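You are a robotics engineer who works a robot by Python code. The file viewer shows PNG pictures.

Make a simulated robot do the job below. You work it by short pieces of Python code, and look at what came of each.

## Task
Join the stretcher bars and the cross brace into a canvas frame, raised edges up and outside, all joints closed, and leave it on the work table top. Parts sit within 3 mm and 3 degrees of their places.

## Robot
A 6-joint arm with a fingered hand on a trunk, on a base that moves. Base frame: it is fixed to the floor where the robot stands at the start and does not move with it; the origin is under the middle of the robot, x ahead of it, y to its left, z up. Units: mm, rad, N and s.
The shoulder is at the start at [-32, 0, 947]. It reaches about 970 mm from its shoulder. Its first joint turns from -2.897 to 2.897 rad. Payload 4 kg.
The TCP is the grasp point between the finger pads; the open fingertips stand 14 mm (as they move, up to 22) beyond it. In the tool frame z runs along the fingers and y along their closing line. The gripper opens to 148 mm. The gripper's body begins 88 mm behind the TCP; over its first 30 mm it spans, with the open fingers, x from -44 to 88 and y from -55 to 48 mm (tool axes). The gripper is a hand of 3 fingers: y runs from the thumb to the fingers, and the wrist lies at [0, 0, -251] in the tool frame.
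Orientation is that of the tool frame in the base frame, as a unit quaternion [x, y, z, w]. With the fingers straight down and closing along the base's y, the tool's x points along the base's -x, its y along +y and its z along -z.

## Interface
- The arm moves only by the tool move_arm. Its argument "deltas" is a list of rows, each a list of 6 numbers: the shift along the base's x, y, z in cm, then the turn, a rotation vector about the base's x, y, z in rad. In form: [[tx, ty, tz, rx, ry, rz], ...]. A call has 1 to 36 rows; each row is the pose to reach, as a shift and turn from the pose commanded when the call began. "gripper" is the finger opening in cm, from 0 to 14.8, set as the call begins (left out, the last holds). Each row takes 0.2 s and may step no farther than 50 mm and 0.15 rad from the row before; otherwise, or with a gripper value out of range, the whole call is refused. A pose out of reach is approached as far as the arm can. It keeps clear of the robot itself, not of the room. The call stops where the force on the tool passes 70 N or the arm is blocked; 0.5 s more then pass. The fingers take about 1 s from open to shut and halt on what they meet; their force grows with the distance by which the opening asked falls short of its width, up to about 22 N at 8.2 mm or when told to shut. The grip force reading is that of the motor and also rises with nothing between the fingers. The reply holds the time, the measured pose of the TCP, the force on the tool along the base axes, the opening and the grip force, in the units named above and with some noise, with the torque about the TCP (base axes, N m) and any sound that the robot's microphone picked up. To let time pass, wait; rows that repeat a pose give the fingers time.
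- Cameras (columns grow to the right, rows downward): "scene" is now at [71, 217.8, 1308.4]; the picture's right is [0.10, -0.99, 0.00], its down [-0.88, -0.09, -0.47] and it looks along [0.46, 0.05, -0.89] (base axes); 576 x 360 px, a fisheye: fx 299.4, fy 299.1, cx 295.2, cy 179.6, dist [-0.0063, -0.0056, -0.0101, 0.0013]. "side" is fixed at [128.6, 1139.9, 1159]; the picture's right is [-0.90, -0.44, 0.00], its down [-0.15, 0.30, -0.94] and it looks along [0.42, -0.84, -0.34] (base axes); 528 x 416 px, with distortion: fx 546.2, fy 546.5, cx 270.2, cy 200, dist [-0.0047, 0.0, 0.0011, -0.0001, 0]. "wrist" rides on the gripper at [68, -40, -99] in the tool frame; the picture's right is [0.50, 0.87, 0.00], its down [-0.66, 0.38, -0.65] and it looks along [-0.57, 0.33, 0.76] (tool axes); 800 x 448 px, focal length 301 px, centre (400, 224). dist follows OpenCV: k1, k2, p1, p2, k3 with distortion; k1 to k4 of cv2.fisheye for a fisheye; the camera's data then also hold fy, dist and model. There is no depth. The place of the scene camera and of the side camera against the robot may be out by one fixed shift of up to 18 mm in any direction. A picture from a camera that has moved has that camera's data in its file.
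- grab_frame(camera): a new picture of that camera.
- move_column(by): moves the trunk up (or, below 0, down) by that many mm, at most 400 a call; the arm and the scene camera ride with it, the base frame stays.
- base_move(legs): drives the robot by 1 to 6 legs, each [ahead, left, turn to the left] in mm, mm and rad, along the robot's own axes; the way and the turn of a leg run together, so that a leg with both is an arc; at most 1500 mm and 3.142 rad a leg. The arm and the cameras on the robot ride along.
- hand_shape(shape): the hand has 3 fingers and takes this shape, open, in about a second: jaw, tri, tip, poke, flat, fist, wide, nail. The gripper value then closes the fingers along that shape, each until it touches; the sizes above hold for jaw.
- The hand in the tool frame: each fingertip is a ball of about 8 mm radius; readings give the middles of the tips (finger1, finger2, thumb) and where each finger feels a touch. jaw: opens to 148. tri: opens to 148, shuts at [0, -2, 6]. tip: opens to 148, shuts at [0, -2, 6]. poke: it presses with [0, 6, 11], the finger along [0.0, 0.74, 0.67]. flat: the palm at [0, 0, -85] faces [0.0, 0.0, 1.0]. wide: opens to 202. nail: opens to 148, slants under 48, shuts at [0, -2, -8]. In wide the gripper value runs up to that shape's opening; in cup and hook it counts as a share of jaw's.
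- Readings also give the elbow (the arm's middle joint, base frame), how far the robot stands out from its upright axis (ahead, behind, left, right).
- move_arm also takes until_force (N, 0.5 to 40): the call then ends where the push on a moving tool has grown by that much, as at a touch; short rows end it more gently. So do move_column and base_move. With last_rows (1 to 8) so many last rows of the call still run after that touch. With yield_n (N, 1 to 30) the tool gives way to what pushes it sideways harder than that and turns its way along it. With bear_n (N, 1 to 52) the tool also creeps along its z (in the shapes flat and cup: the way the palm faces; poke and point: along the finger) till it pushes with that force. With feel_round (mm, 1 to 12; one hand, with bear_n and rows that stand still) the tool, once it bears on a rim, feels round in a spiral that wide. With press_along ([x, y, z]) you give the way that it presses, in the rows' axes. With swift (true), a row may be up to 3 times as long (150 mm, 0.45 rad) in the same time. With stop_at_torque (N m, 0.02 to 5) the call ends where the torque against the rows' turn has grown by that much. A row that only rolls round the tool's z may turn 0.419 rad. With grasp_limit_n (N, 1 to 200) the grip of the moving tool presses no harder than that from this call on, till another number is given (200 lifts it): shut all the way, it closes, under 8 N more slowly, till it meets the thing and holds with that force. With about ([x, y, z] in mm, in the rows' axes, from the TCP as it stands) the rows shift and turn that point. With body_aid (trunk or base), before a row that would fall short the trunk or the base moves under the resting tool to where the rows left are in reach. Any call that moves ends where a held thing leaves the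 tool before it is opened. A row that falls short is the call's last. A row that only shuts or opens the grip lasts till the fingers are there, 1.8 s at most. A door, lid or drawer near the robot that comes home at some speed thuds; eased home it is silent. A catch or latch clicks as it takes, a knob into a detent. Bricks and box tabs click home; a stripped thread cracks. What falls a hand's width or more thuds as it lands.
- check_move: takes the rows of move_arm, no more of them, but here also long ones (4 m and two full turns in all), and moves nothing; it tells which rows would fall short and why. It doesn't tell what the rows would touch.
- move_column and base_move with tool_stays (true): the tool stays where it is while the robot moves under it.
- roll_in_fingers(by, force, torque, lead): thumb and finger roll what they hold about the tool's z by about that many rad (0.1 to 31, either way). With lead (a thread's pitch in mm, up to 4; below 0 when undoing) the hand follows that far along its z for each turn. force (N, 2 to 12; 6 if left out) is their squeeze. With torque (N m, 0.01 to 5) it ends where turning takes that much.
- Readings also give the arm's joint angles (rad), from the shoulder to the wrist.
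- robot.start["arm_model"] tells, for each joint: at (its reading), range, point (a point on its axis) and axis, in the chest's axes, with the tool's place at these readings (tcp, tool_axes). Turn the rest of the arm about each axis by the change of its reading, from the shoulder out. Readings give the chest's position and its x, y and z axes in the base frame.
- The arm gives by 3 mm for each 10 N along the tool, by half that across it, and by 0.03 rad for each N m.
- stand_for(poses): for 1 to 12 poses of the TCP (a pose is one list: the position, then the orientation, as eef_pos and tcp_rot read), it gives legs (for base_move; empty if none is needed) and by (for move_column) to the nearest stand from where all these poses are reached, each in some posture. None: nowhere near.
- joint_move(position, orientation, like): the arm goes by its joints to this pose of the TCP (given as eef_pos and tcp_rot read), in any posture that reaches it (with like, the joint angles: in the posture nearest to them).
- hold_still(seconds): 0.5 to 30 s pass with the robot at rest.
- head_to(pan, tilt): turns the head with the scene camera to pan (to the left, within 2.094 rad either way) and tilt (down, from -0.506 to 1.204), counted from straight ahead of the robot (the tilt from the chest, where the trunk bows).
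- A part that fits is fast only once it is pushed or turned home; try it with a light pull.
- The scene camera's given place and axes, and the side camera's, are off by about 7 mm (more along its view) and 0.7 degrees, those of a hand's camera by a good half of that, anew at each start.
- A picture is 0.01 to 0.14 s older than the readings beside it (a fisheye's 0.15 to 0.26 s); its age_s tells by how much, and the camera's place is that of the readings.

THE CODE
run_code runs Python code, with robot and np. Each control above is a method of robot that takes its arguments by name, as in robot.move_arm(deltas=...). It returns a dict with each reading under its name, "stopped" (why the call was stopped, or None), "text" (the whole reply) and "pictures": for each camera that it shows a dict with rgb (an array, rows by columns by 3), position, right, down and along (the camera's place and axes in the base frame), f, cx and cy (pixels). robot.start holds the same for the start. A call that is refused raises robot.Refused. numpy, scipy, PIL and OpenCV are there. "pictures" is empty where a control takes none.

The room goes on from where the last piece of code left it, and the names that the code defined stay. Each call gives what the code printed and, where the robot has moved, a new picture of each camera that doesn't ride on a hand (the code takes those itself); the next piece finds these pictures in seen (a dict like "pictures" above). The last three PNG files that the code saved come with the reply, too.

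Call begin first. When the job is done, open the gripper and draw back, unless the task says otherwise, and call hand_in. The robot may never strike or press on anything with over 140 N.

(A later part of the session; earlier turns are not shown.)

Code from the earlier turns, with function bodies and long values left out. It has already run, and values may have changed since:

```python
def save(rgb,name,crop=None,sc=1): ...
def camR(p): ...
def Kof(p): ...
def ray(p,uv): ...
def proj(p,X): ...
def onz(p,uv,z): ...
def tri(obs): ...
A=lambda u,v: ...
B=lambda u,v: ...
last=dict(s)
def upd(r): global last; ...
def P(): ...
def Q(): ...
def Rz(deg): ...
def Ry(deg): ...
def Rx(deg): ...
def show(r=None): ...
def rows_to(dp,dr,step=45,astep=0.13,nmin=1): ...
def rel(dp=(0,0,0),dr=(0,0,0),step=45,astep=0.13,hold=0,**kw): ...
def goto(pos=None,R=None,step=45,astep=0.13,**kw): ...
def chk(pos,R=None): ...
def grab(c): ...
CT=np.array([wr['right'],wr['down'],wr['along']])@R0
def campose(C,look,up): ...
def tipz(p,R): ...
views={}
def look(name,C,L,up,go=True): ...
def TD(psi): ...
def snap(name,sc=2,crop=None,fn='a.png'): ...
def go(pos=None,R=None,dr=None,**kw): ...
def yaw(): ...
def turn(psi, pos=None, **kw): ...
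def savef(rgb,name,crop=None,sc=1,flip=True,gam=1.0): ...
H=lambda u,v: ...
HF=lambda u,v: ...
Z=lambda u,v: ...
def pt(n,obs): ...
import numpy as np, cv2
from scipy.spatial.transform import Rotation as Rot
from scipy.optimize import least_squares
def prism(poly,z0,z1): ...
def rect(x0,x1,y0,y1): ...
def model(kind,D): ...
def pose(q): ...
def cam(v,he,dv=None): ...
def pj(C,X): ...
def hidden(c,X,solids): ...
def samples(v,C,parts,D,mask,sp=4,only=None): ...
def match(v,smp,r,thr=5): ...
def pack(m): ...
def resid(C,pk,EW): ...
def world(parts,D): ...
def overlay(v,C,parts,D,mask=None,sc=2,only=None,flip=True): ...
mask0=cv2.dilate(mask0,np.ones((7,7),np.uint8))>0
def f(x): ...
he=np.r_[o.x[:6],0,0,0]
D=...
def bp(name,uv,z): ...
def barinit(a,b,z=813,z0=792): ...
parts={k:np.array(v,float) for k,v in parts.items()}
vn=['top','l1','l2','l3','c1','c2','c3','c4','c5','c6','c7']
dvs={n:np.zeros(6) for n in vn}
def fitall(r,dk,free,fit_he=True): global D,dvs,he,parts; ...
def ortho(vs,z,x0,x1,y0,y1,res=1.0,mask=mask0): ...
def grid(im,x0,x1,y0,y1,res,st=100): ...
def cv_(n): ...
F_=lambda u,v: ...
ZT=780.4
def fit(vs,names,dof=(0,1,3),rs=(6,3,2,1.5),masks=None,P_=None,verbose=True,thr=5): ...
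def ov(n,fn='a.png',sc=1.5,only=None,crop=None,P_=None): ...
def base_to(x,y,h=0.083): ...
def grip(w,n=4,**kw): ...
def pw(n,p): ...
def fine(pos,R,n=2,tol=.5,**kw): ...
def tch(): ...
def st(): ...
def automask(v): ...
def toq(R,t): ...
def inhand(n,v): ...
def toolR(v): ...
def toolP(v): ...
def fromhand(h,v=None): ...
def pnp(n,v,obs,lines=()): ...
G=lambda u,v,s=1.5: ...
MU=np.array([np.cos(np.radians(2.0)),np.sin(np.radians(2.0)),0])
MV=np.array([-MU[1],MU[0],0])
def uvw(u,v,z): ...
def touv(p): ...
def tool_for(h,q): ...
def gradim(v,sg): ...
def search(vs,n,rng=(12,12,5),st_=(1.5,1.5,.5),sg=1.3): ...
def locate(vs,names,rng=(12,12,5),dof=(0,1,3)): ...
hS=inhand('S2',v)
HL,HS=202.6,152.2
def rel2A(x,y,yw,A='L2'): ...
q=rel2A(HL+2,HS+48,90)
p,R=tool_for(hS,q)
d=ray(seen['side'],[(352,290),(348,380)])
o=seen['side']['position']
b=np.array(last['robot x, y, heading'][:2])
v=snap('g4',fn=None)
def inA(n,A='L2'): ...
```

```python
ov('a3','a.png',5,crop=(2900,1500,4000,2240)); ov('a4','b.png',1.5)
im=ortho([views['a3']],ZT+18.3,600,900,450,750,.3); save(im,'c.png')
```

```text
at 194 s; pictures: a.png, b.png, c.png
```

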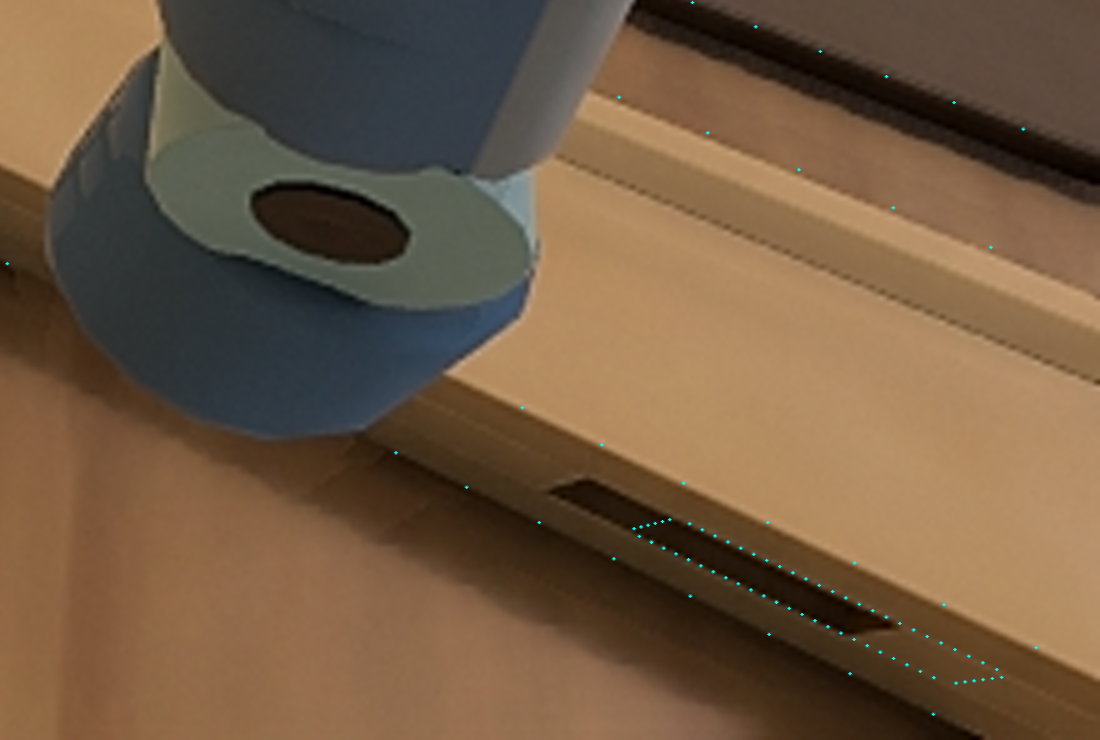

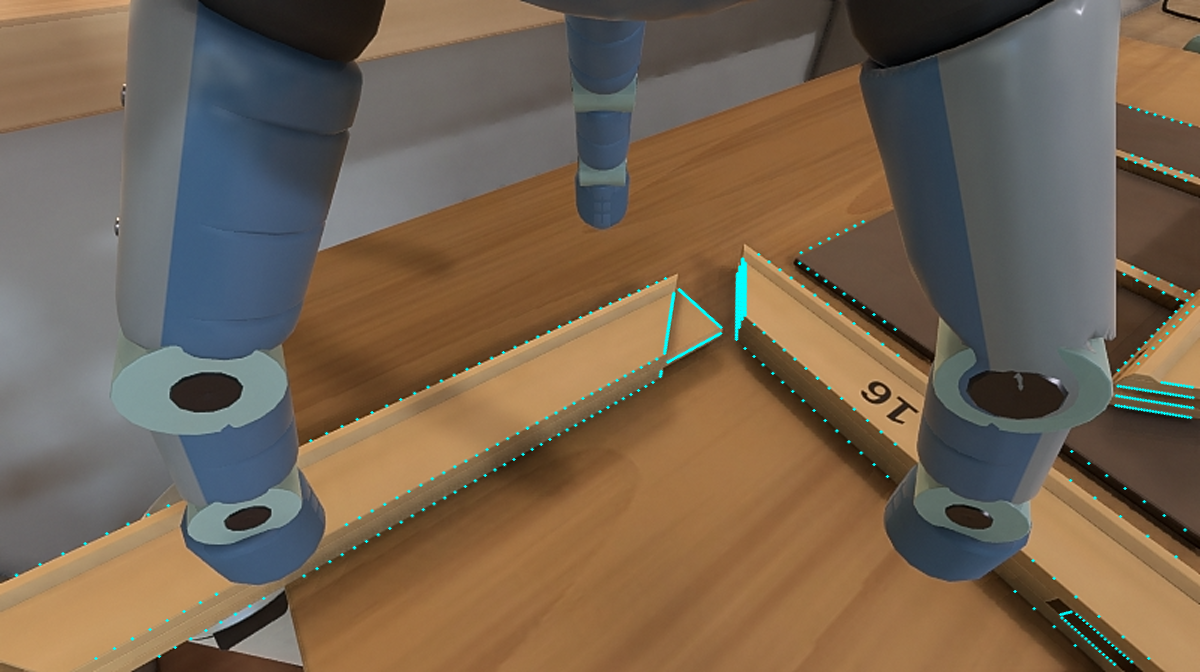

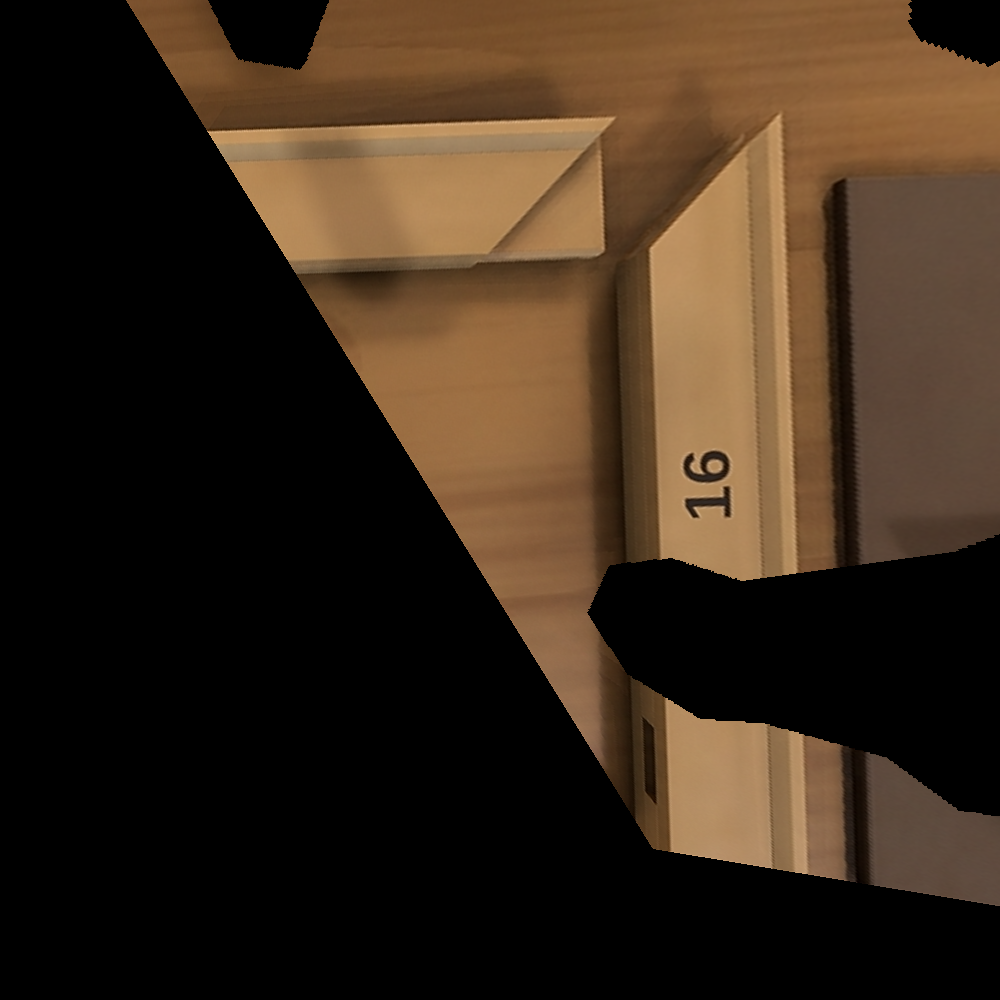

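```python
import copy
P0={'L2':[851.33,256.11,792,91.96,0,0],'L1':[716.07,251.48,792,91.95,0,0],'S2':[744.41,252.36,792,-88.07,0,0],'S1':[543.18,245.27,792,-88.01,0,0],'B':[639.14,174.18,792.4,91.99,0,.75],'M':[696.21,250.71,783.35,92.02,0,0],'K1':parts['K1'],'K2':parts['K2']}
P0={k:np.array(v,float) for k,v in P0.items()}
import matplotlib; matplotlib.use('Agg'); import matplotlib.pyplot as plt
rr=[];ee=[]
for n in vn:
    v=views[n];C=cam(v,he,dvs[n]);pk=pack(match(v,samples(v,C,P0,D,mask0,3),8,10));EW=world(P0,D)
    for k in pk:
        i,s_,uv,nr,w_=pk[k];E=EW[k];X=E[i,0]+s_[:,None]*(E[i,1]-E[i,0]);u=pj(C,X)[0];d=u-[400,224];r_=np.linalg.norm(d,axis=1);c=(nr*d).sum(1)/r_
        ok=abs(c)>.5;rr+=list(r_[ok]);ee+=list((((uv-u)*nr).sum(1)/c)[ok])
plt.figure(figsize=(10,5));plt.plot(rr,ee,'.',ms=2);plt.grid();plt.savefig('a.png');plt.close()
for n in('a3','a4'):
    v=views[n];print(v['position'],v['tcp'],toolP(v),v['age_s'],v['f'],v['cx'],v['cy'],[k for k in v])
ov('c1','b.png',1.5,P_=P0)
```

```text
Traceback (most recent call last):
  File "code32", line 5, in <module>
    import matplotlib; matplotlib.use('Agg'); import matplotlib.pyplot as plt
    ^^^^^^^^^^^^^^^^^
ModuleNotFoundError: No module named 'matplotlib'
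at 194 s; pictures: none, as the robot has not moved
```

```python
def radial(names,P_,r=8):
  rr=[];ee=[]
  for n in names:
    v=views[n];C=cam(v,he,dvs.get(n));pk=pack(match(v,samples(v,C,P_,D,mask0,3),r,10));EW=world(P_,D)
    for k in pk:
        i,s_,uv,nr,w_=pk[k];E=EW[k];X=E[i,0]+s_[:,None]*(E[i,1]-E[i,0]);u=pj(C,X)[0];d=u-[400,224];r_=np.linalg.norm(d,axis=1);c=(nr*d).sum(1)/r_
        ok=abs(c)>.5;rr+=list(r_[ok]);ee+=list((((uv-u)*nr).sum(1)/c)[ok])
  rr=np.array(rr);ee=np.array(ee)
  for a in range(0,460,30):
    m=(rr>=a)&(rr<a+30)
    if m.sum(): print(a,m.sum(),np.percentile(ee[m],[15,50,85]))
radial(vn,P0)
for n in('a3','a4'):
    v=views[n];print(v['position'],v['tcp'],toolP(v),v['age_s'],v['f'],v['cx'],v['cy'],[k for k in v])
ov('c2','b.png',2,P_=P0)
```

```text
0 185 [-0.38  0.05  0.44]
30 506 [-0.68 -0.03  0.59]
60 810 [-1.08 -0.09  0.63]
90 806 [-0.76 -0.15  0.54]
120 1175 [-0.73 -0.19  0.47]
150 1281 [-0.74 -0.05  0.73]
180 1018 [-0.87 -0.15  0.67]
210 437 [-0.45  0.05  1.87]
240 88 [-0.27  0.37  1.45]
270 66 [-0.39  0.48  1.06]
300 71 [-1.19 -0.16  0.67]
330 145 [-1.25 -0.38  0.59]
360 141 [-0.99 -0.12  0.65]
390 31 [-1.37 -0.84  0.26]
420 16 [-0.88 -0.58 -0.31]
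[779.9 656.3 958.7] [820.  590.2 859.3] [822.92 588.75 859.2 ] 0.039 300.7 400.0 224.0 ['position', 'right', 'down', 'along', 'f', 'cx', 'cy', 'age_s', 'rgb', 'tcp', 'R', 'rd', 'G1.3', 'g']
[720.3 698.2 964.5] [789.6 658.8 865. ] [790.2  657.77 865.56] 0.016 300.7 400.0 224.0 ['position', 'right', 'down', 'along', 'f', 'cx', 'cy', 'age_s', 'rgb', 'tcp', 'R', 'rd', 'G1.3', 'g']
at 194 s; pictures: b.png
```

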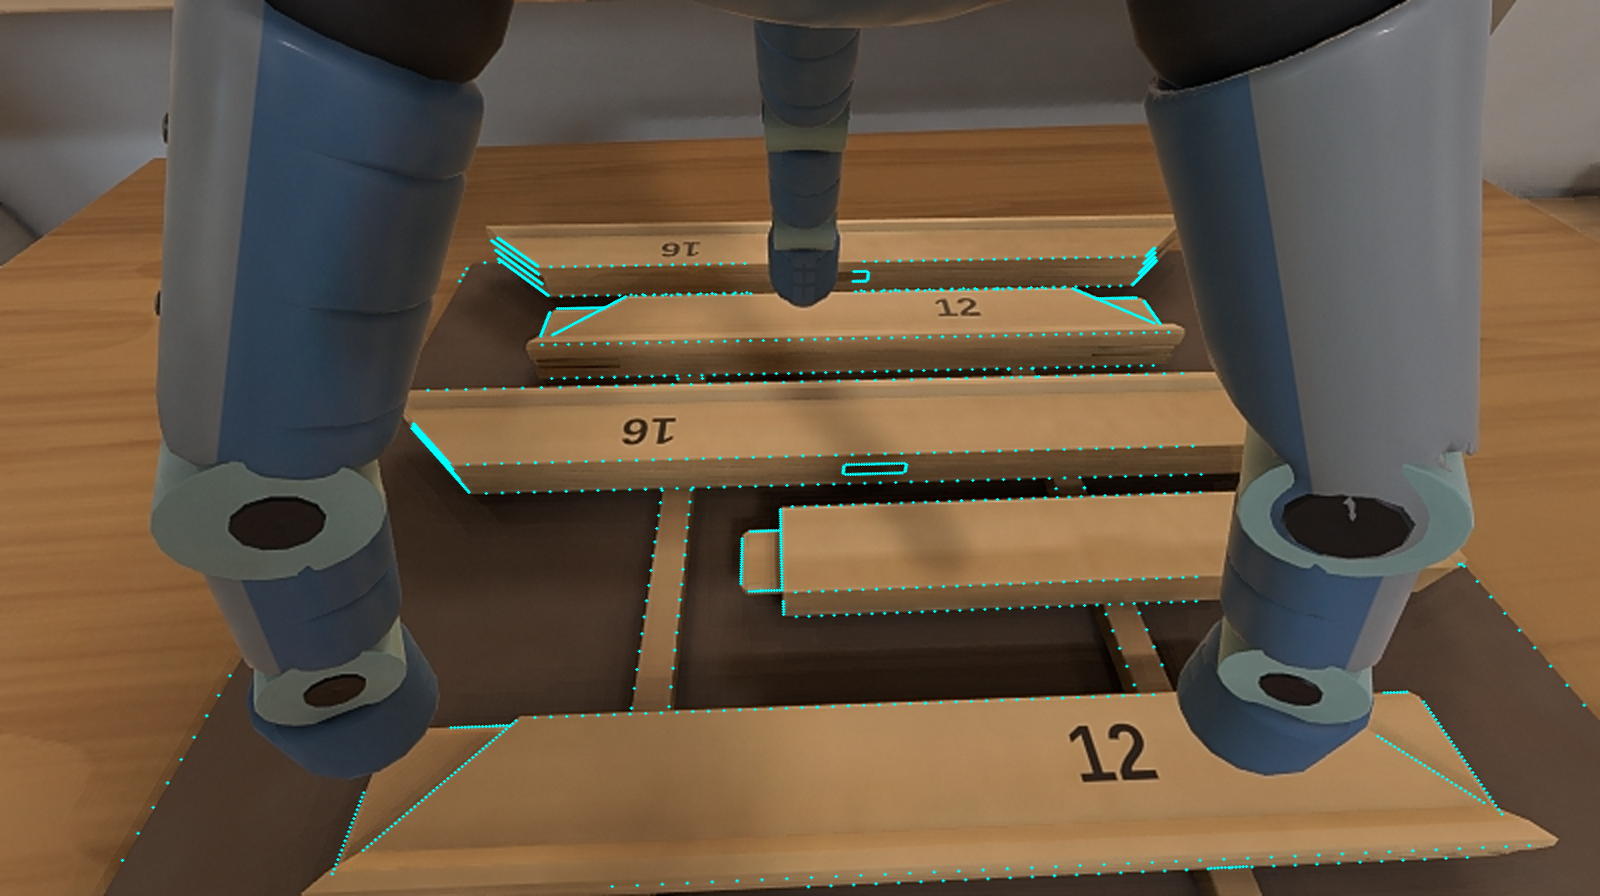

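```python
def camfit(v,names,rs=(8,5,3,2,1.5),prior=(1,1,1,.15,.15,.15)):
    dv=np.zeros(6)
    for r in rs:
        pk=pack(match(v,samples(v,cam(v,he,dv),parts,D,v.get('mask',mask0),4,names),r,8));EW=world(parts,D)
        o=least_squares(lambda x:np.r_[resid(cam(v,he,x),pk,EW),x/np.array(prior)*.3],dv,loss='cauchy',f_scale=max(.4,r/4));dv=o.x
    return dv,np.median(abs(o.fun))
for n in('L1','S1','B','M'): parts[n]=P0[n].copy()
stat=['L1','S1','B','M','K1','K2']
for n in('a3','a4','a5','a6'): print(n,camfit(views[n],stat))
go([740,600,900],TD(-88))
for i in range(8):
    v=grab('wrist');print(toolP(v),Rot.from_matrix(toolR(v)@TD(-88).as_matrix().T).as_rotvec(degrees=True));robot.hold_still(seconds=.5)
v=snap('a7',fn=None);print(camfit(v,stat)); ov('a7',sc=2)
```

```text
a3 (array([ 2.23,  0.74, -0.83, -0.22, -0.01, -0.28]), np.float64(0.23487308149618402))
a4 (array([ 5.28,  2.51,  0.42, -0.04,  0.47, -0.43]), np.float64(0.12400712766439587))
a5 (array([ 1.14, -0.07, -0.35,  0.03,  0.11,  0.08]), np.float64(0.20293823597831998))
a6 (array([ 0.68, -0.14,  0.98, -0.1 ,  0.03,  0.14]), np.float64(0.21213374468430046))
[742.55 599.51 899.41] [ 0.17 -0.15  0.43]
[742.22 599.33 899.57] [ 0.13 -0.04  0.57]
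[742.22 599.34 899.46] [ 0.13 -0.03  0.59]
[742.22 599.35 899.47] [ 0.13 -0.03  0.59]
[742.22 599.35 899.47] [ 0.13 -0.03  0.59]
[742.23 599.35 899.47] [ 0.13 -0.03  0.59]
[742.23 599.35 899.47] [ 0.13 -0.03  0.59]
[742.22 599.35 899.47] [ 0.13 -0.03  0.59]
(array([ 0.48,  1.3 ,  1.26,  0.01, -0.05, -0.06]), np.float64(0.14926506674440954))
at 199 s; pictures: scene, side, a.png
```

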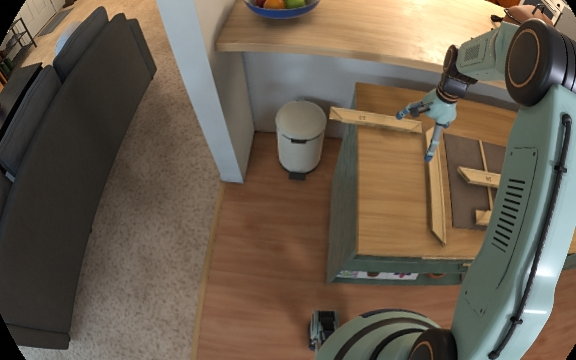

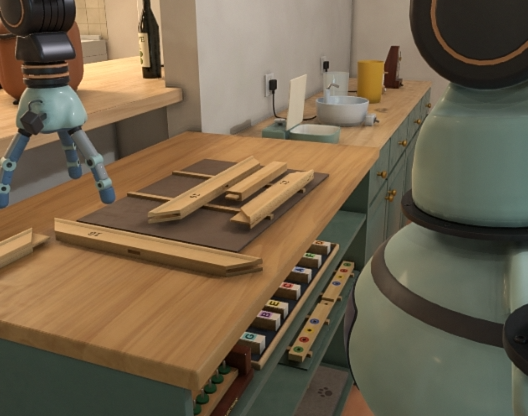

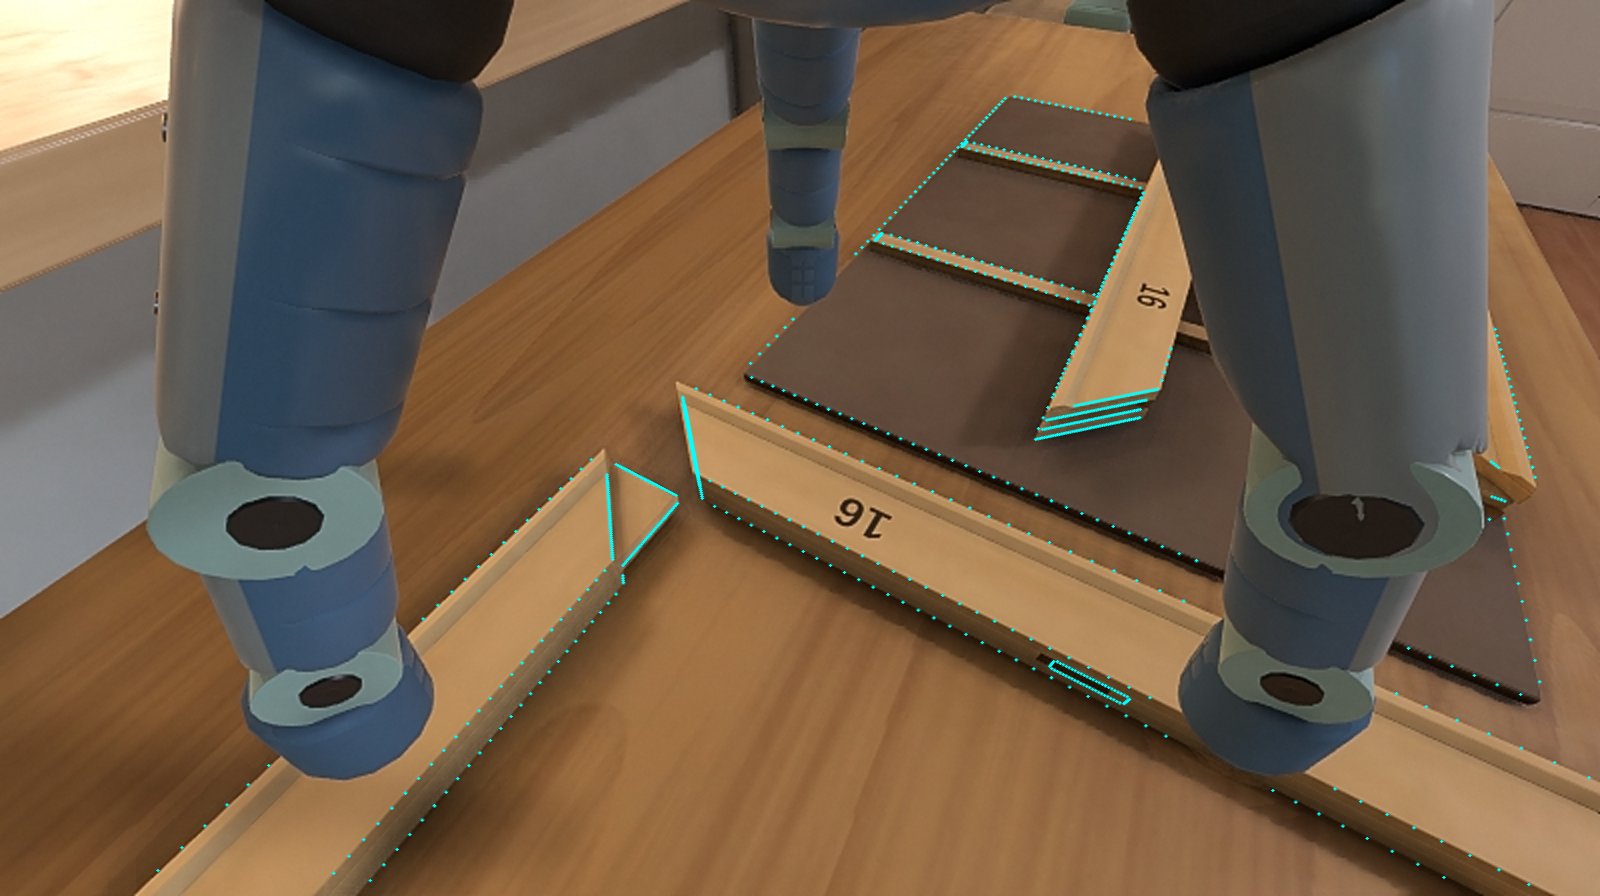

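```python
for z in (776,777,778,779,780.4):
    for n in('L2','S2'): parts[n][2]=z
    print(z); locate(['a7','a3','a4'],['L2','S2'],rng=(8,8,1),dof=(0,1,2,3))
for n in('L2','S2'): parts[n][2]=777
locate(['a7','a3','a4'],['L2','S2'],rng=(8,8,1),dof=(0,1,2,3))
ov('a7',sc=2)
savef(views['a7']['rgb'],'b.png',(330,140,560,300),6)
```

```text
776
L2 uvz [-25.22 260.   780.67] yaw-2 0.13 rp [0. 0.] moved [2.27 0.12 4.67 0.1 ]
S2 uvz [179.92 459.47 776.19] yaw-2 90.17 rp [0. 0.] moved [ 2.7  -1.81  0.19  0.16]
777
L2 uvz [-25.21 259.99 780.66] yaw-2 0.12 rp [0. 0.] moved [ 0.02 -0.01  3.66 -0.  ]
S2 uvz [179.92 459.47 776.2 ] yaw-2 90.17 rp [0. 0.] moved [-0.   0.  -0.8 -0. ]
778
L2 uvz [-25.21 259.99 780.66] yaw-2 0.13 rp [0. 0.] moved [-0.01  0.    2.66  0.  ]
S2 uvz [179.92 459.47 776.2 ] yaw-2 90.17 rp [0. 0.] moved [-0.   0.  -1.8 -0. ]
779
L2 uvz [-25.22 260.   780.67] yaw-2 0.13 rp [0. 0.] moved [-0.01  0.    1.67  0.  ]
S2 uvz [179.89 459.49 776.23] yaw-2 90.18 rp [0. 0.] moved [-0.02  0.01 -2.77  0.  ]
780.4
L2 uvz [-25.22 260.   780.67] yaw-2 0.13 rp [0. 0.] moved [ 0.   -0.    0.27 -0.  ]
S2 uvz [179.55 459.73 776.78] yaw-2 90.16 rp [0. 0.] moved [-0.35  0.24 -3.62 -0.02]
L2 uvz [-25.21 259.99 780.66] yaw-2 0.12 rp [0. 0.] moved [ 0.02 -0.01  3.66 -0.  ]
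S2 uvz [179.92 459.47 776.19] yaw-2 90.18 rp [0. 0.] moved [ 0.38 -0.25 -0.81  0.01]
at 199 s; pictures: a.png, b.png
```

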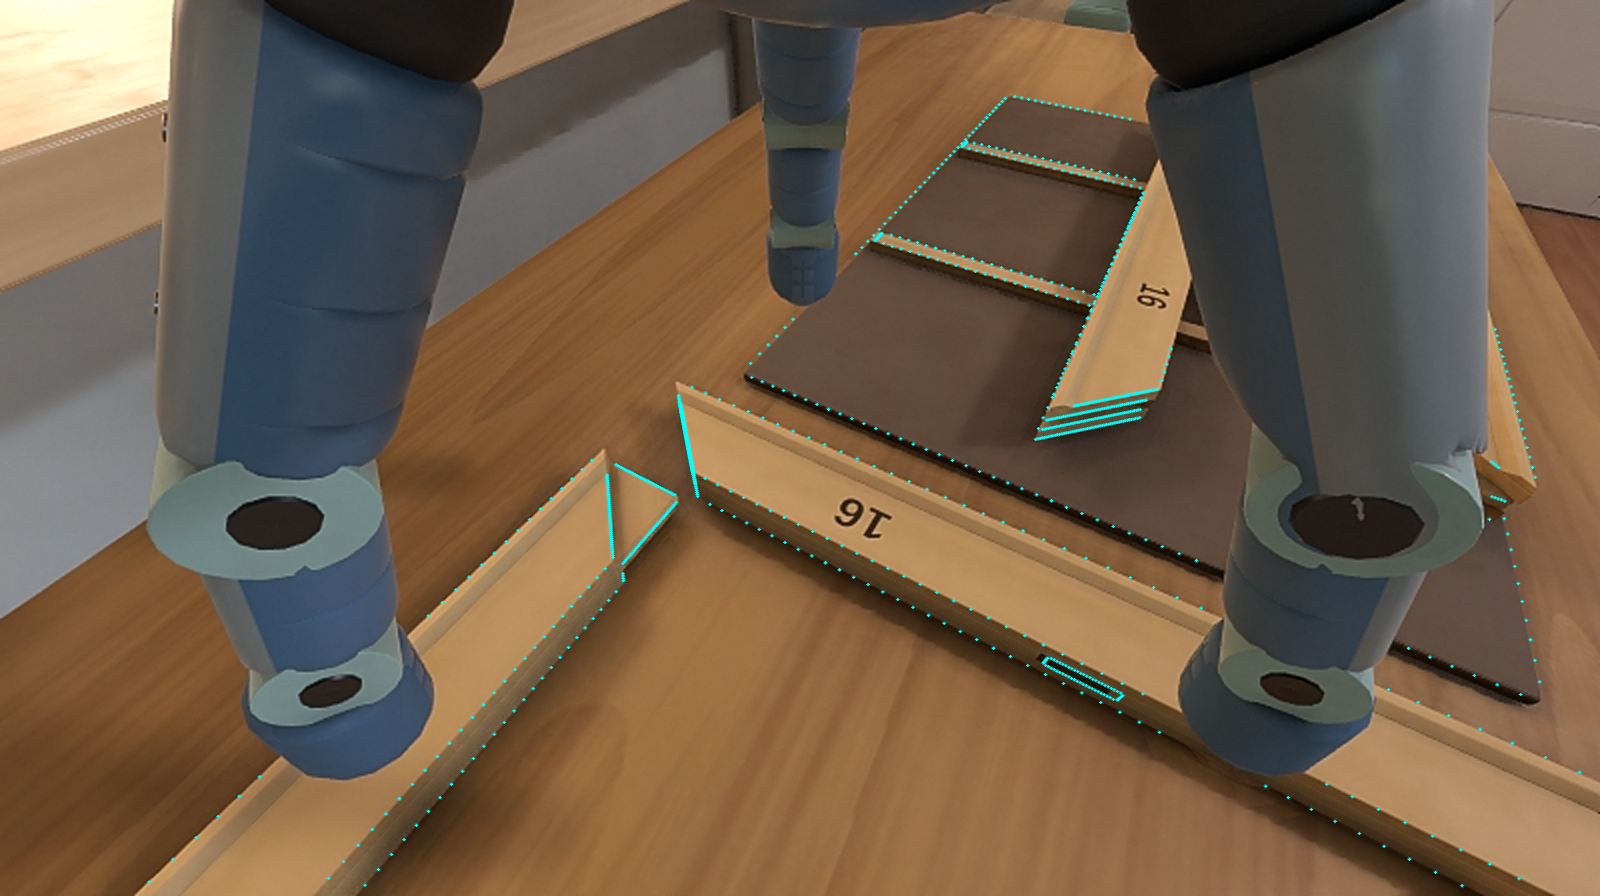

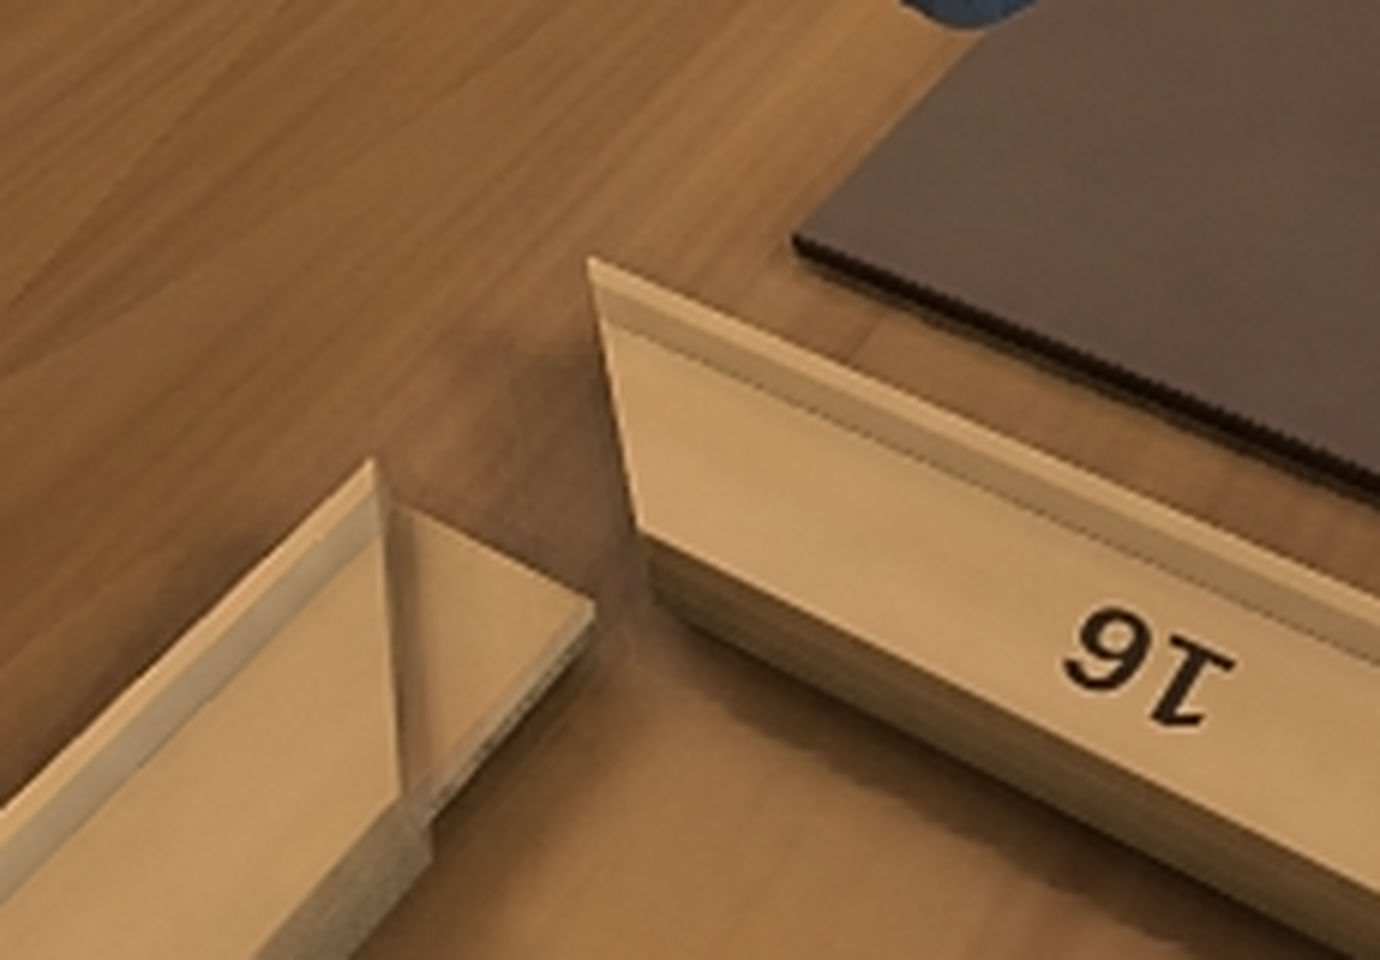

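```python
for n,v in views.items():
    Rt=toolR(v);print(n,np.round(v['tcp']),'d base',toolP(v)-v['tcp'],'d tool',Rt.T@(toolP(v)-v['tcp']),'rot',Rot.from_matrix(v['R'].as_matrix().T@Rt).as_rotvec(degrees=True))
```

```text
top [ 683.  258. 1004.] d base [-1.27 -1.66 -1.33] d tool [-0.76  2.35  0.17] rot [ 0.1   0.01 -0.15]
l1 [743. 399. 923.] d base [-0.88 -1.11 -1.76] d tool [-1.    1.88  0.76] rot [ 0.05 -0.03  0.12]
l2 [722. 541. 851.] d base [ 1.62 -1.5   0.02] d tool [-0.51  2.15 -0.02] rot [-0.    0.04 -0.01]
l3 [774. 470. 869.] d base [ 2.75 -0.29 -0.38] d tool [-0.98  2.58  0.38] rot [-0.16 -0.08  0.16]
c1 [721. 301. 889.] d base [1.49 0.47 0.95] d tool [-1.05  1.16 -0.95] rot [-0.11 -0.02  0.16]
c2 [600. 280. 891.] d base [1.44 0.09 0.08] d tool [-1.2   0.79 -0.07] rot [0.06 0.01 0.12]
c3 [601. 129. 890.] d base [-0.7   1.46 -0.81] d tool [-0.13  1.62  0.8 ] rot [0.19 0.12 0.01]
c4 [759. 111. 888.] d base [-0.03  1.84 -0.07] d tool [-1.58  0.95  0.07] rot [-0.13  0.   -0.02]
c5 [639. 218. 891.] d base [ 1.66 -0.76 -1.49] d tool [0.17 1.81 1.49] rot [-0.04 -0.06 -0.06]
c6 [760. 229. 889.] d base [0.53 1.07 1.01] d tool [ 0.13 -1.18 -1.01] rot [ 0.01 -0.    0.05]
c7 [621. 352. 889.] d base [-2.28 -1.73  0.12] d tool [-1.1   2.64 -0.12] rot [-0.01 -0.1   0.07]
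t1 [ 621. -128. 1001.] d base [ 1.44 -2.09 -1.47] d tool [-1.1   2.28  1.48] rot [-0.11 -0.09 -0.02]
t2 [ 720.  -91. 1000.] d base [-1.26  0.36  0.56] d tool [ 0.67 -1.12 -0.56] rot [-0.06 -0.02  0.06]
t3 [ 719.  572. 1000.] d base [ 0.25  0.08 -1.5 ] d tool [-0.26  0.02  1.5 ] rot [-0.07 -0.02 -0.05]
t4 [ 561.  599. 1000.] d base [-1.08  1.97 -1.63] d tool [-1.17  1.91  1.63] rot [ 0.08 -0.11  0.18]
touch [598. 619. 796.] d base [ 1.19  1.27 -1.06] d tool [-1.18  1.27  1.06] rot [-0.17  0.09  0.02]
a1 [799. 300. 899.] d base [-1.07 -1.12 -0.  ] d tool [-0.62  1.42  0.  ] rot [-0.16  0.08  0.12]
a2 [821. 254. 882.] d base [-2.54  0.14 -0.94] d tool [-0.23  2.54  0.94] rot [-0.04  0.04  0.05]
g1 [756. 252. 808.] d base [-2.54 -0.56  1.3 ] d tool [ 0.47  2.56 -1.3 ] rot [-0.2   0.09 -0.05]
g2 [756. 253. 809.] d base [-2.55 -2.25  0.26] d tool [ 2.16  2.63 -0.27] rot [-0.15  0.08 -0.04]
g3 [756. 252. 865.] d base [-1.56 -0.08  1.54] d tool [ 0.02  1.55 -1.54] rot [-0.06  0.06 -0.01]
g4 [851. 717. 813.] d base [-0.25 -2.04 -0.55] d tool [-2.02 -0.32  0.56] rot [-0.09 -0.02 -0.05]
a3 [820. 590. 859.] d base [ 2.92 -1.45 -0.1 ] d tool [-1.55  2.87  0.09] rot [ 0.05 -0.06  0.11]
a4 [790. 659. 865.] d base [ 0.6  -1.03  0.56] d tool [-1.2   0.02 -0.55] rot [ 0.01  0.   -0.02]
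a5 [752. 251. 890.] d base [-1.34 -0.73 -0.8 ] d tool [-0.3   1.49  0.8 ] rot [0.07 0.1  0.07]
a6 [755. 253. 869.] d base [-1.77  0.54 -0.41] d tool [-0.6   1.75  0.41] rot [-0.02  0.01 -0.07]
a7 [740. 600. 900.] d base [ 1.92 -0.65 -0.44] d tool [-0.73  1.89  0.44] rot [0.05 0.05 0.  ]
at 199 s; pictures: none, as the robot has not moved
```

```python
Cp=np.array([68.2,-39.5,-99.2])
def patch(v,c,z,hw=18,res=.4):
    return ortho([v],z,c[0]-hw,c[0]+hw,c[1]-hw,c[1]+hw,res,None).astype(np.float32).mean(2)
def lab(names,c,z):
    obs=[];ref=patch(views[names[0]],c,z,14)
    for n in names:
        im=patch(views[n],c,z,26);m=cv2.matchTemplate(im,ref,cv2.TM_CCOEFF_NORMED);i,j=np.unravel_index(m.argmax(),m.shape)
        X=np.array([c[0]-(i-30)*.4,c[1]-(j-30)*.4,z]);C=cam(views[n],he);obs.append((cv_(n),pj(C,X[None])[0][0]));print('  ',n,X,round(float(m.max()),2))
    return tri(obs)
print(lab(['a3','a4','a7'],[755,537],798.7))
for n,p in (('b1',[700,600,880]),('b2',[660,560,900])):
    turn(-88 if n=='b1' else -30,p); upd(robot.hold_still(seconds=.5)); snap(n,fn=None)
turn(-200,[800,540,880]); snap('b3',fn=None)
print(lab(['a3','a7','b1','b2','b3'],[755,537],798.7))
for n in('b1','b2','b3'): print(n,camfit(views[n],stat))
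parts['L2'][2]=parts['S2'][2]=ZT
locate(['b1','b2','b3'],['L2','S2'],rng=(8,8,1),dof=(0,1,2,3))
ov('b1','a.png');ov('b3','b.png')
```

```text
a3 [755.  537.  798.7] 1.0
   a4 [752.6 536.2 798.7] 0.9
   a7 [753.  536.6 798.7] 0.98
(array([753.77, 534.03, 795.38]), [array([-1.3,  0.1]), array([ 1.9, -0.1]), array([-0.4,  0.3])])
   a3 [755.  537.  798.7] 1.0
   a7 [753.  536.6 798.7] 0.98
   b1 [753.4 537.8 798.7] 0.95
   b2 [751.  535.  798.7] 0.96
   b3 [756.2 534.2 798.7] 0.96
(array([754.33, 534.48, 795.18]), [array([ 0. , -0.1]), array([0.6, 0.1]), array([-1.5,  0.2]), array([-0. ,  0.3]), array([-0.7, -0.6])])
b1 (array([-0.26,  1.3 ,  1.35, -0.07, -0.02, -0.08]), np.float64(0.07788531610919563))
b2 (array([ 1.2 ,  1.07,  0.91,  0.02,  0.01, -0.02]), np.float64(0.1305286993236299))
b3 (array([ 0.88,  1.54, -0.7 , -0.13,  0.25, -0.06]), np.float64(0.23053683458059182))
L2 uvz [-22.69 257.81 776.29] yaw-2 0.06 rp [0. 0.] moved [ 2.6  -2.09 -4.11 -0.06]
S2 uvz [180.09 459.09 777.14] yaw-2 90.21 rp [0. 0.] moved [ 0.19 -0.38 -3.26  0.03]
at 210 s; pictures: scene, side, a.png, b.png
```

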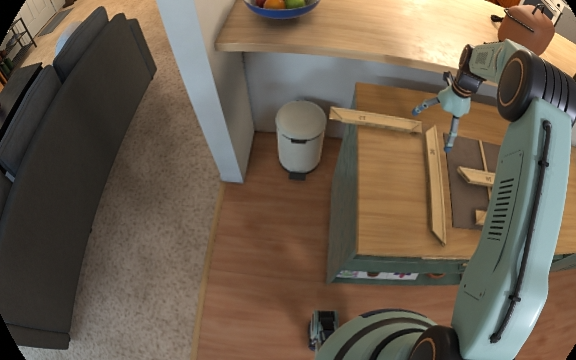

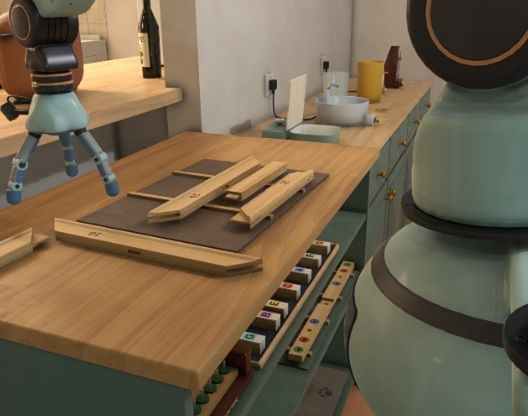

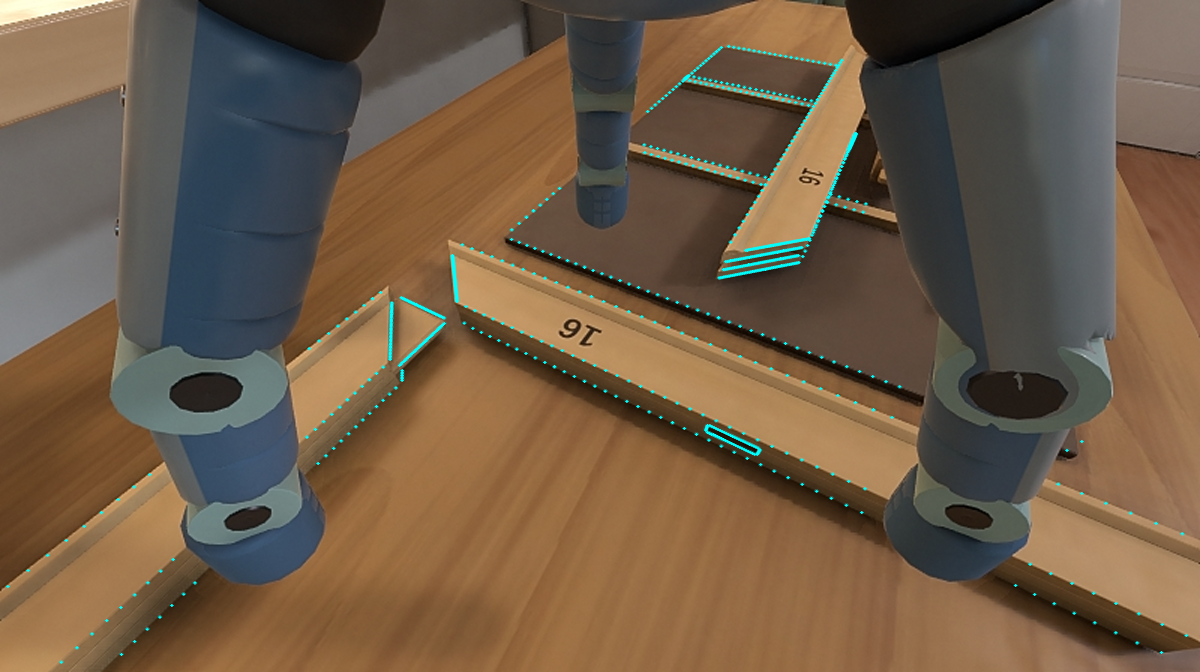

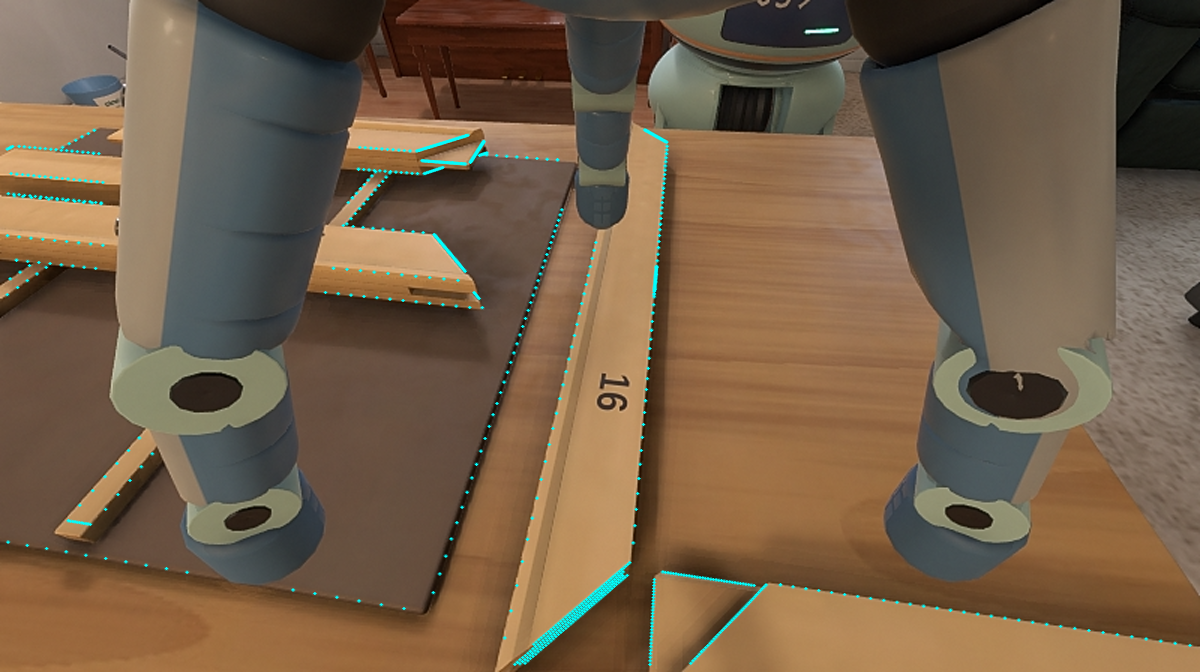

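```python
he[:3]+=CT@np.array([0,0,-2.4])
for n in stat: parts[n][2]+=1.4
for n in('L2','S2'): parts[n][2]=779.4
ZT=779.4
locate(['b1','b2','b3','a7'],['L2','S2'],rng=(2,2,.5)); print(inA('S2')-[HL,HS,0,90])
def TP():
    v=grab('wrist');return toolP(v),Rot.from_matrix(toolR(v))
def sync():
    p,R=TP();last['eef_pos']=[round(float(x),1) for x in p];last['tcp_rot']=list(R.as_quat())
turn(-88,[840,660,860])
grip(75)
g=pw('S2',[-52,20-9.75,0]);g[2]=797.3;Rg=TD(parts['S2'][3]-180)
sync();go(g+[0,0,25],Rg,hold=1);sync();goto(g,Rg,step=3,until_force=3,hold=1);sync();st();print(g)
grip(50,3);grip(42,4);st()
v=snap('g1',fn=None);v['mask']=automask(v);locate([v],['S2','L2'],rng=(3,3,1.5));print(inA('S2')-[HL,HS,0,90]);ov('g1',only=['S2','L2'])
```

```text
L2 uvz [-22.65 257.9  779.4 ] yaw-2 0.04 rp [0. 0.] moved [ 0.04  0.09  0.   -0.02]
S2 uvz [179.98 459.22 779.4 ] yaw-2 90.15 rp [0. 0.] moved [-0.12  0.13  0.   -0.05]
[ 0.18 48.96  0.    0.11]
t 218.6 pos [850.6, 664.2, 798.3] dR(deg) [ -0.17  -0.01 -88.06] F [-0.8, -0.3, -0.6] T [0.01, -0.04, -0.04] w 74.9 g 0.1 stop None
   tips [[39.0, 22.2, 5.0], [-39.2, 22.8, 6.1], [-0.4, -45.2, 6.0]] touch None []
[851.75 663.57 797.3 ]
t 221.6 pos [849.8, 664.6, 799.2] dR(deg) [ -0.13   0.   -88.06] F [0.6, 0.3, 2.0] T [-0.04, 0.04, 0.0] w 45.6 g 8.4 stop None
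   tips [[16.8, 16.3, 2.9], [-18.0, 16.0, 2.5], [0.5, -35.2, 5.9]] touch [[17.3, 9.7, 3.0], [-17.2, 10.0, 3.5], [0.1, -30.7, 5.6]] []
S2 uvz [177.11 460.75 779.4 ] yaw-2 90.48 rp [0. 0.] moved [-2.92  1.43  0.    0.32]
L2 uvz [-23.86 259.87 779.4 ] yaw-2 -0.01 rp [0. 0.] moved [-1.28  1.93  0.   -0.06]
[-1.68 48.73  0.    0.49]
at 222 s; pictures: scene, side, a.png
```

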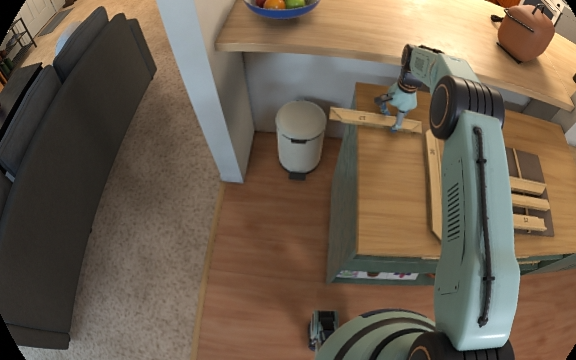

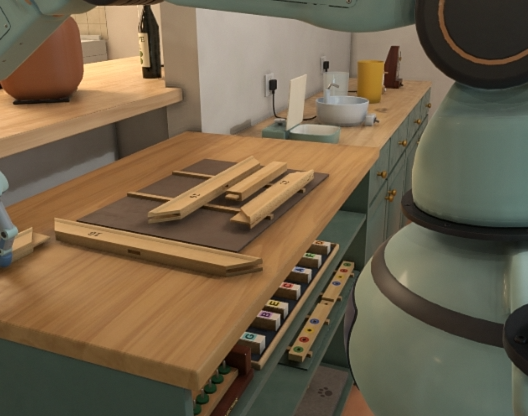

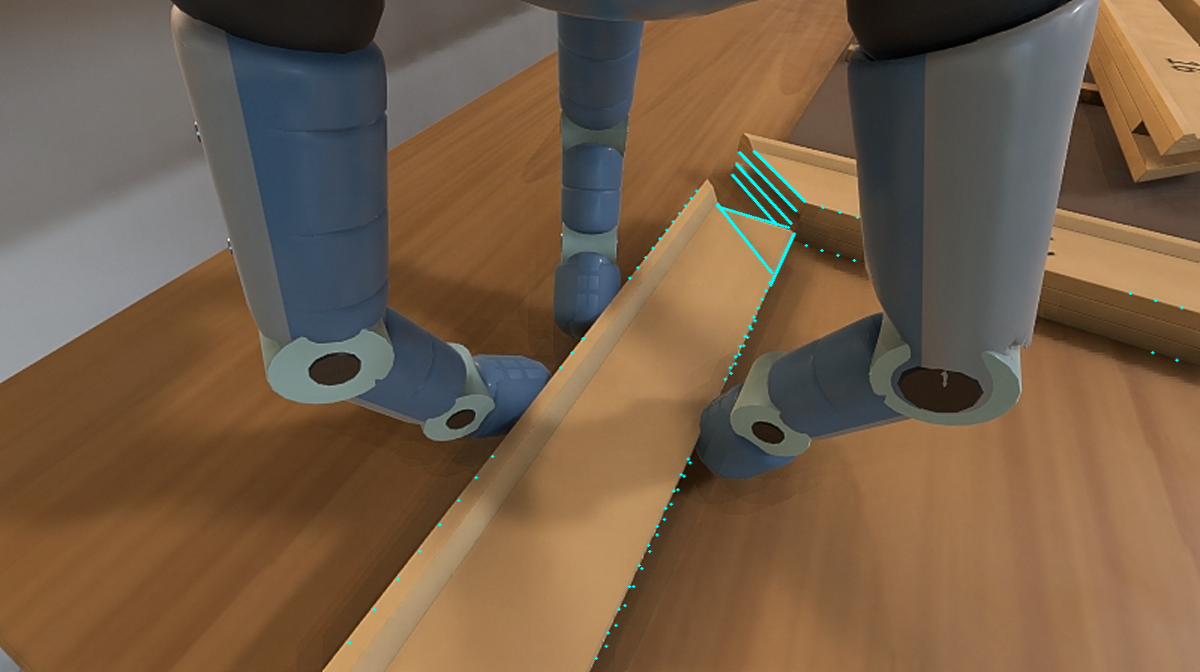

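```python
hS=inhand('S2',views['g1'])
def mv(du=0,dv=0,dz=0,dyaw=0,step=2,**kw):
    return rel(du*MU+dv*MV+np.array([0,0,dz]),[0,0,np.radians(dyaw)],step=step,**kw)
def fuv(): f=np.array(last['ft_force']);return np.array([f@MU,f@MV,f[2]])
def s2(): 
    print('t',last['clock'],'tcp uv',touv(last['eef_pos']),'F uvz',fuv(),'T',last['wrist_torque'],'g',last['grip_force'],[l for l in last['text'].split('\n')[-3:] if not l.startswith(('chest','head'))])
def peek(held,h,others,fn='a.png',sc=2.5,crop=(1000,50,1750,750),rng=(4,4,1.5)):
    v=snap('g',fn=None);v['mask']=automask(v)
    if held: q=fromhand(h,v);q[2]=ZT;q[4:]=0;parts[held]=q
    locate([v],([held] if held else [])+others,rng=rng)
    im=np.hstack([cv2.resize(np.ascontiguousarray(v['rgb'][::-1,::-1]),None,fx=sc,fy=sc,interpolation=cv2.INTER_CUBIC)[crop[1]:crop[3],crop[0]:crop[2]],overlay(v,cam(v,he),parts,D,v['mask'],sc,([held] if held else [])+others)[crop[1]:crop[3],crop[0]:crop[2]]])
    save(im,fn)
mv(du=3.5,dv=-3,dz=-.5,dyaw=-.3);s2()
peek('S2',hS,['L2'],'a.png');print(inA('S2')-[HL,HS,0,90])
mv(dv=-18,step=1.5,until_force=6,hold=1);s2()
peek('S2',hS,['L2'],'b.png',rng=(4,12,4));print(inA('S2')-[HL,HS,0,90])
```

```text
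t 223.2 tcp uv [171.37 405.97 799.1 ] F uvz [-0.85  1.43  2.8 ] T [0.04, 0.14, -0.02] g 9.6 ['stops so far: 1']
S2 uvz [181.53 456.55 779.4 ] yaw-2 90.03 rp [0. 0.] moved [ 1.01 -1.04  0.   -0.42]
L2 uvz [-23.31 257.34 779.4 ] yaw-2 0.06 rp [0. 0.] moved [ 0.64 -2.51  0.    0.07]
[ 2.44 46.81  0.   -0.02]
t 226.5 tcp uv [173.2  386.79 798.7 ] F uvz [0.03 1.   2.3 ] T [0.01, 0.08, -0.02] g 10.2 ['stops so far: 1']
S2 uvz [181.32 436.21 779.4 ] yaw-2 89.52 rp [0. 0.] moved [ 1.42 -0.78  0.   -0.82]
L2 uvz [-24.14 255.52 779.4 ] yaw-2 0.11 rp [0. 0.] moved [-0.77 -1.85  0.    0.05]
[ 3.2  28.09  0.   -0.59]
at 227 s; pictures: scene, side, a.png, b.png
```

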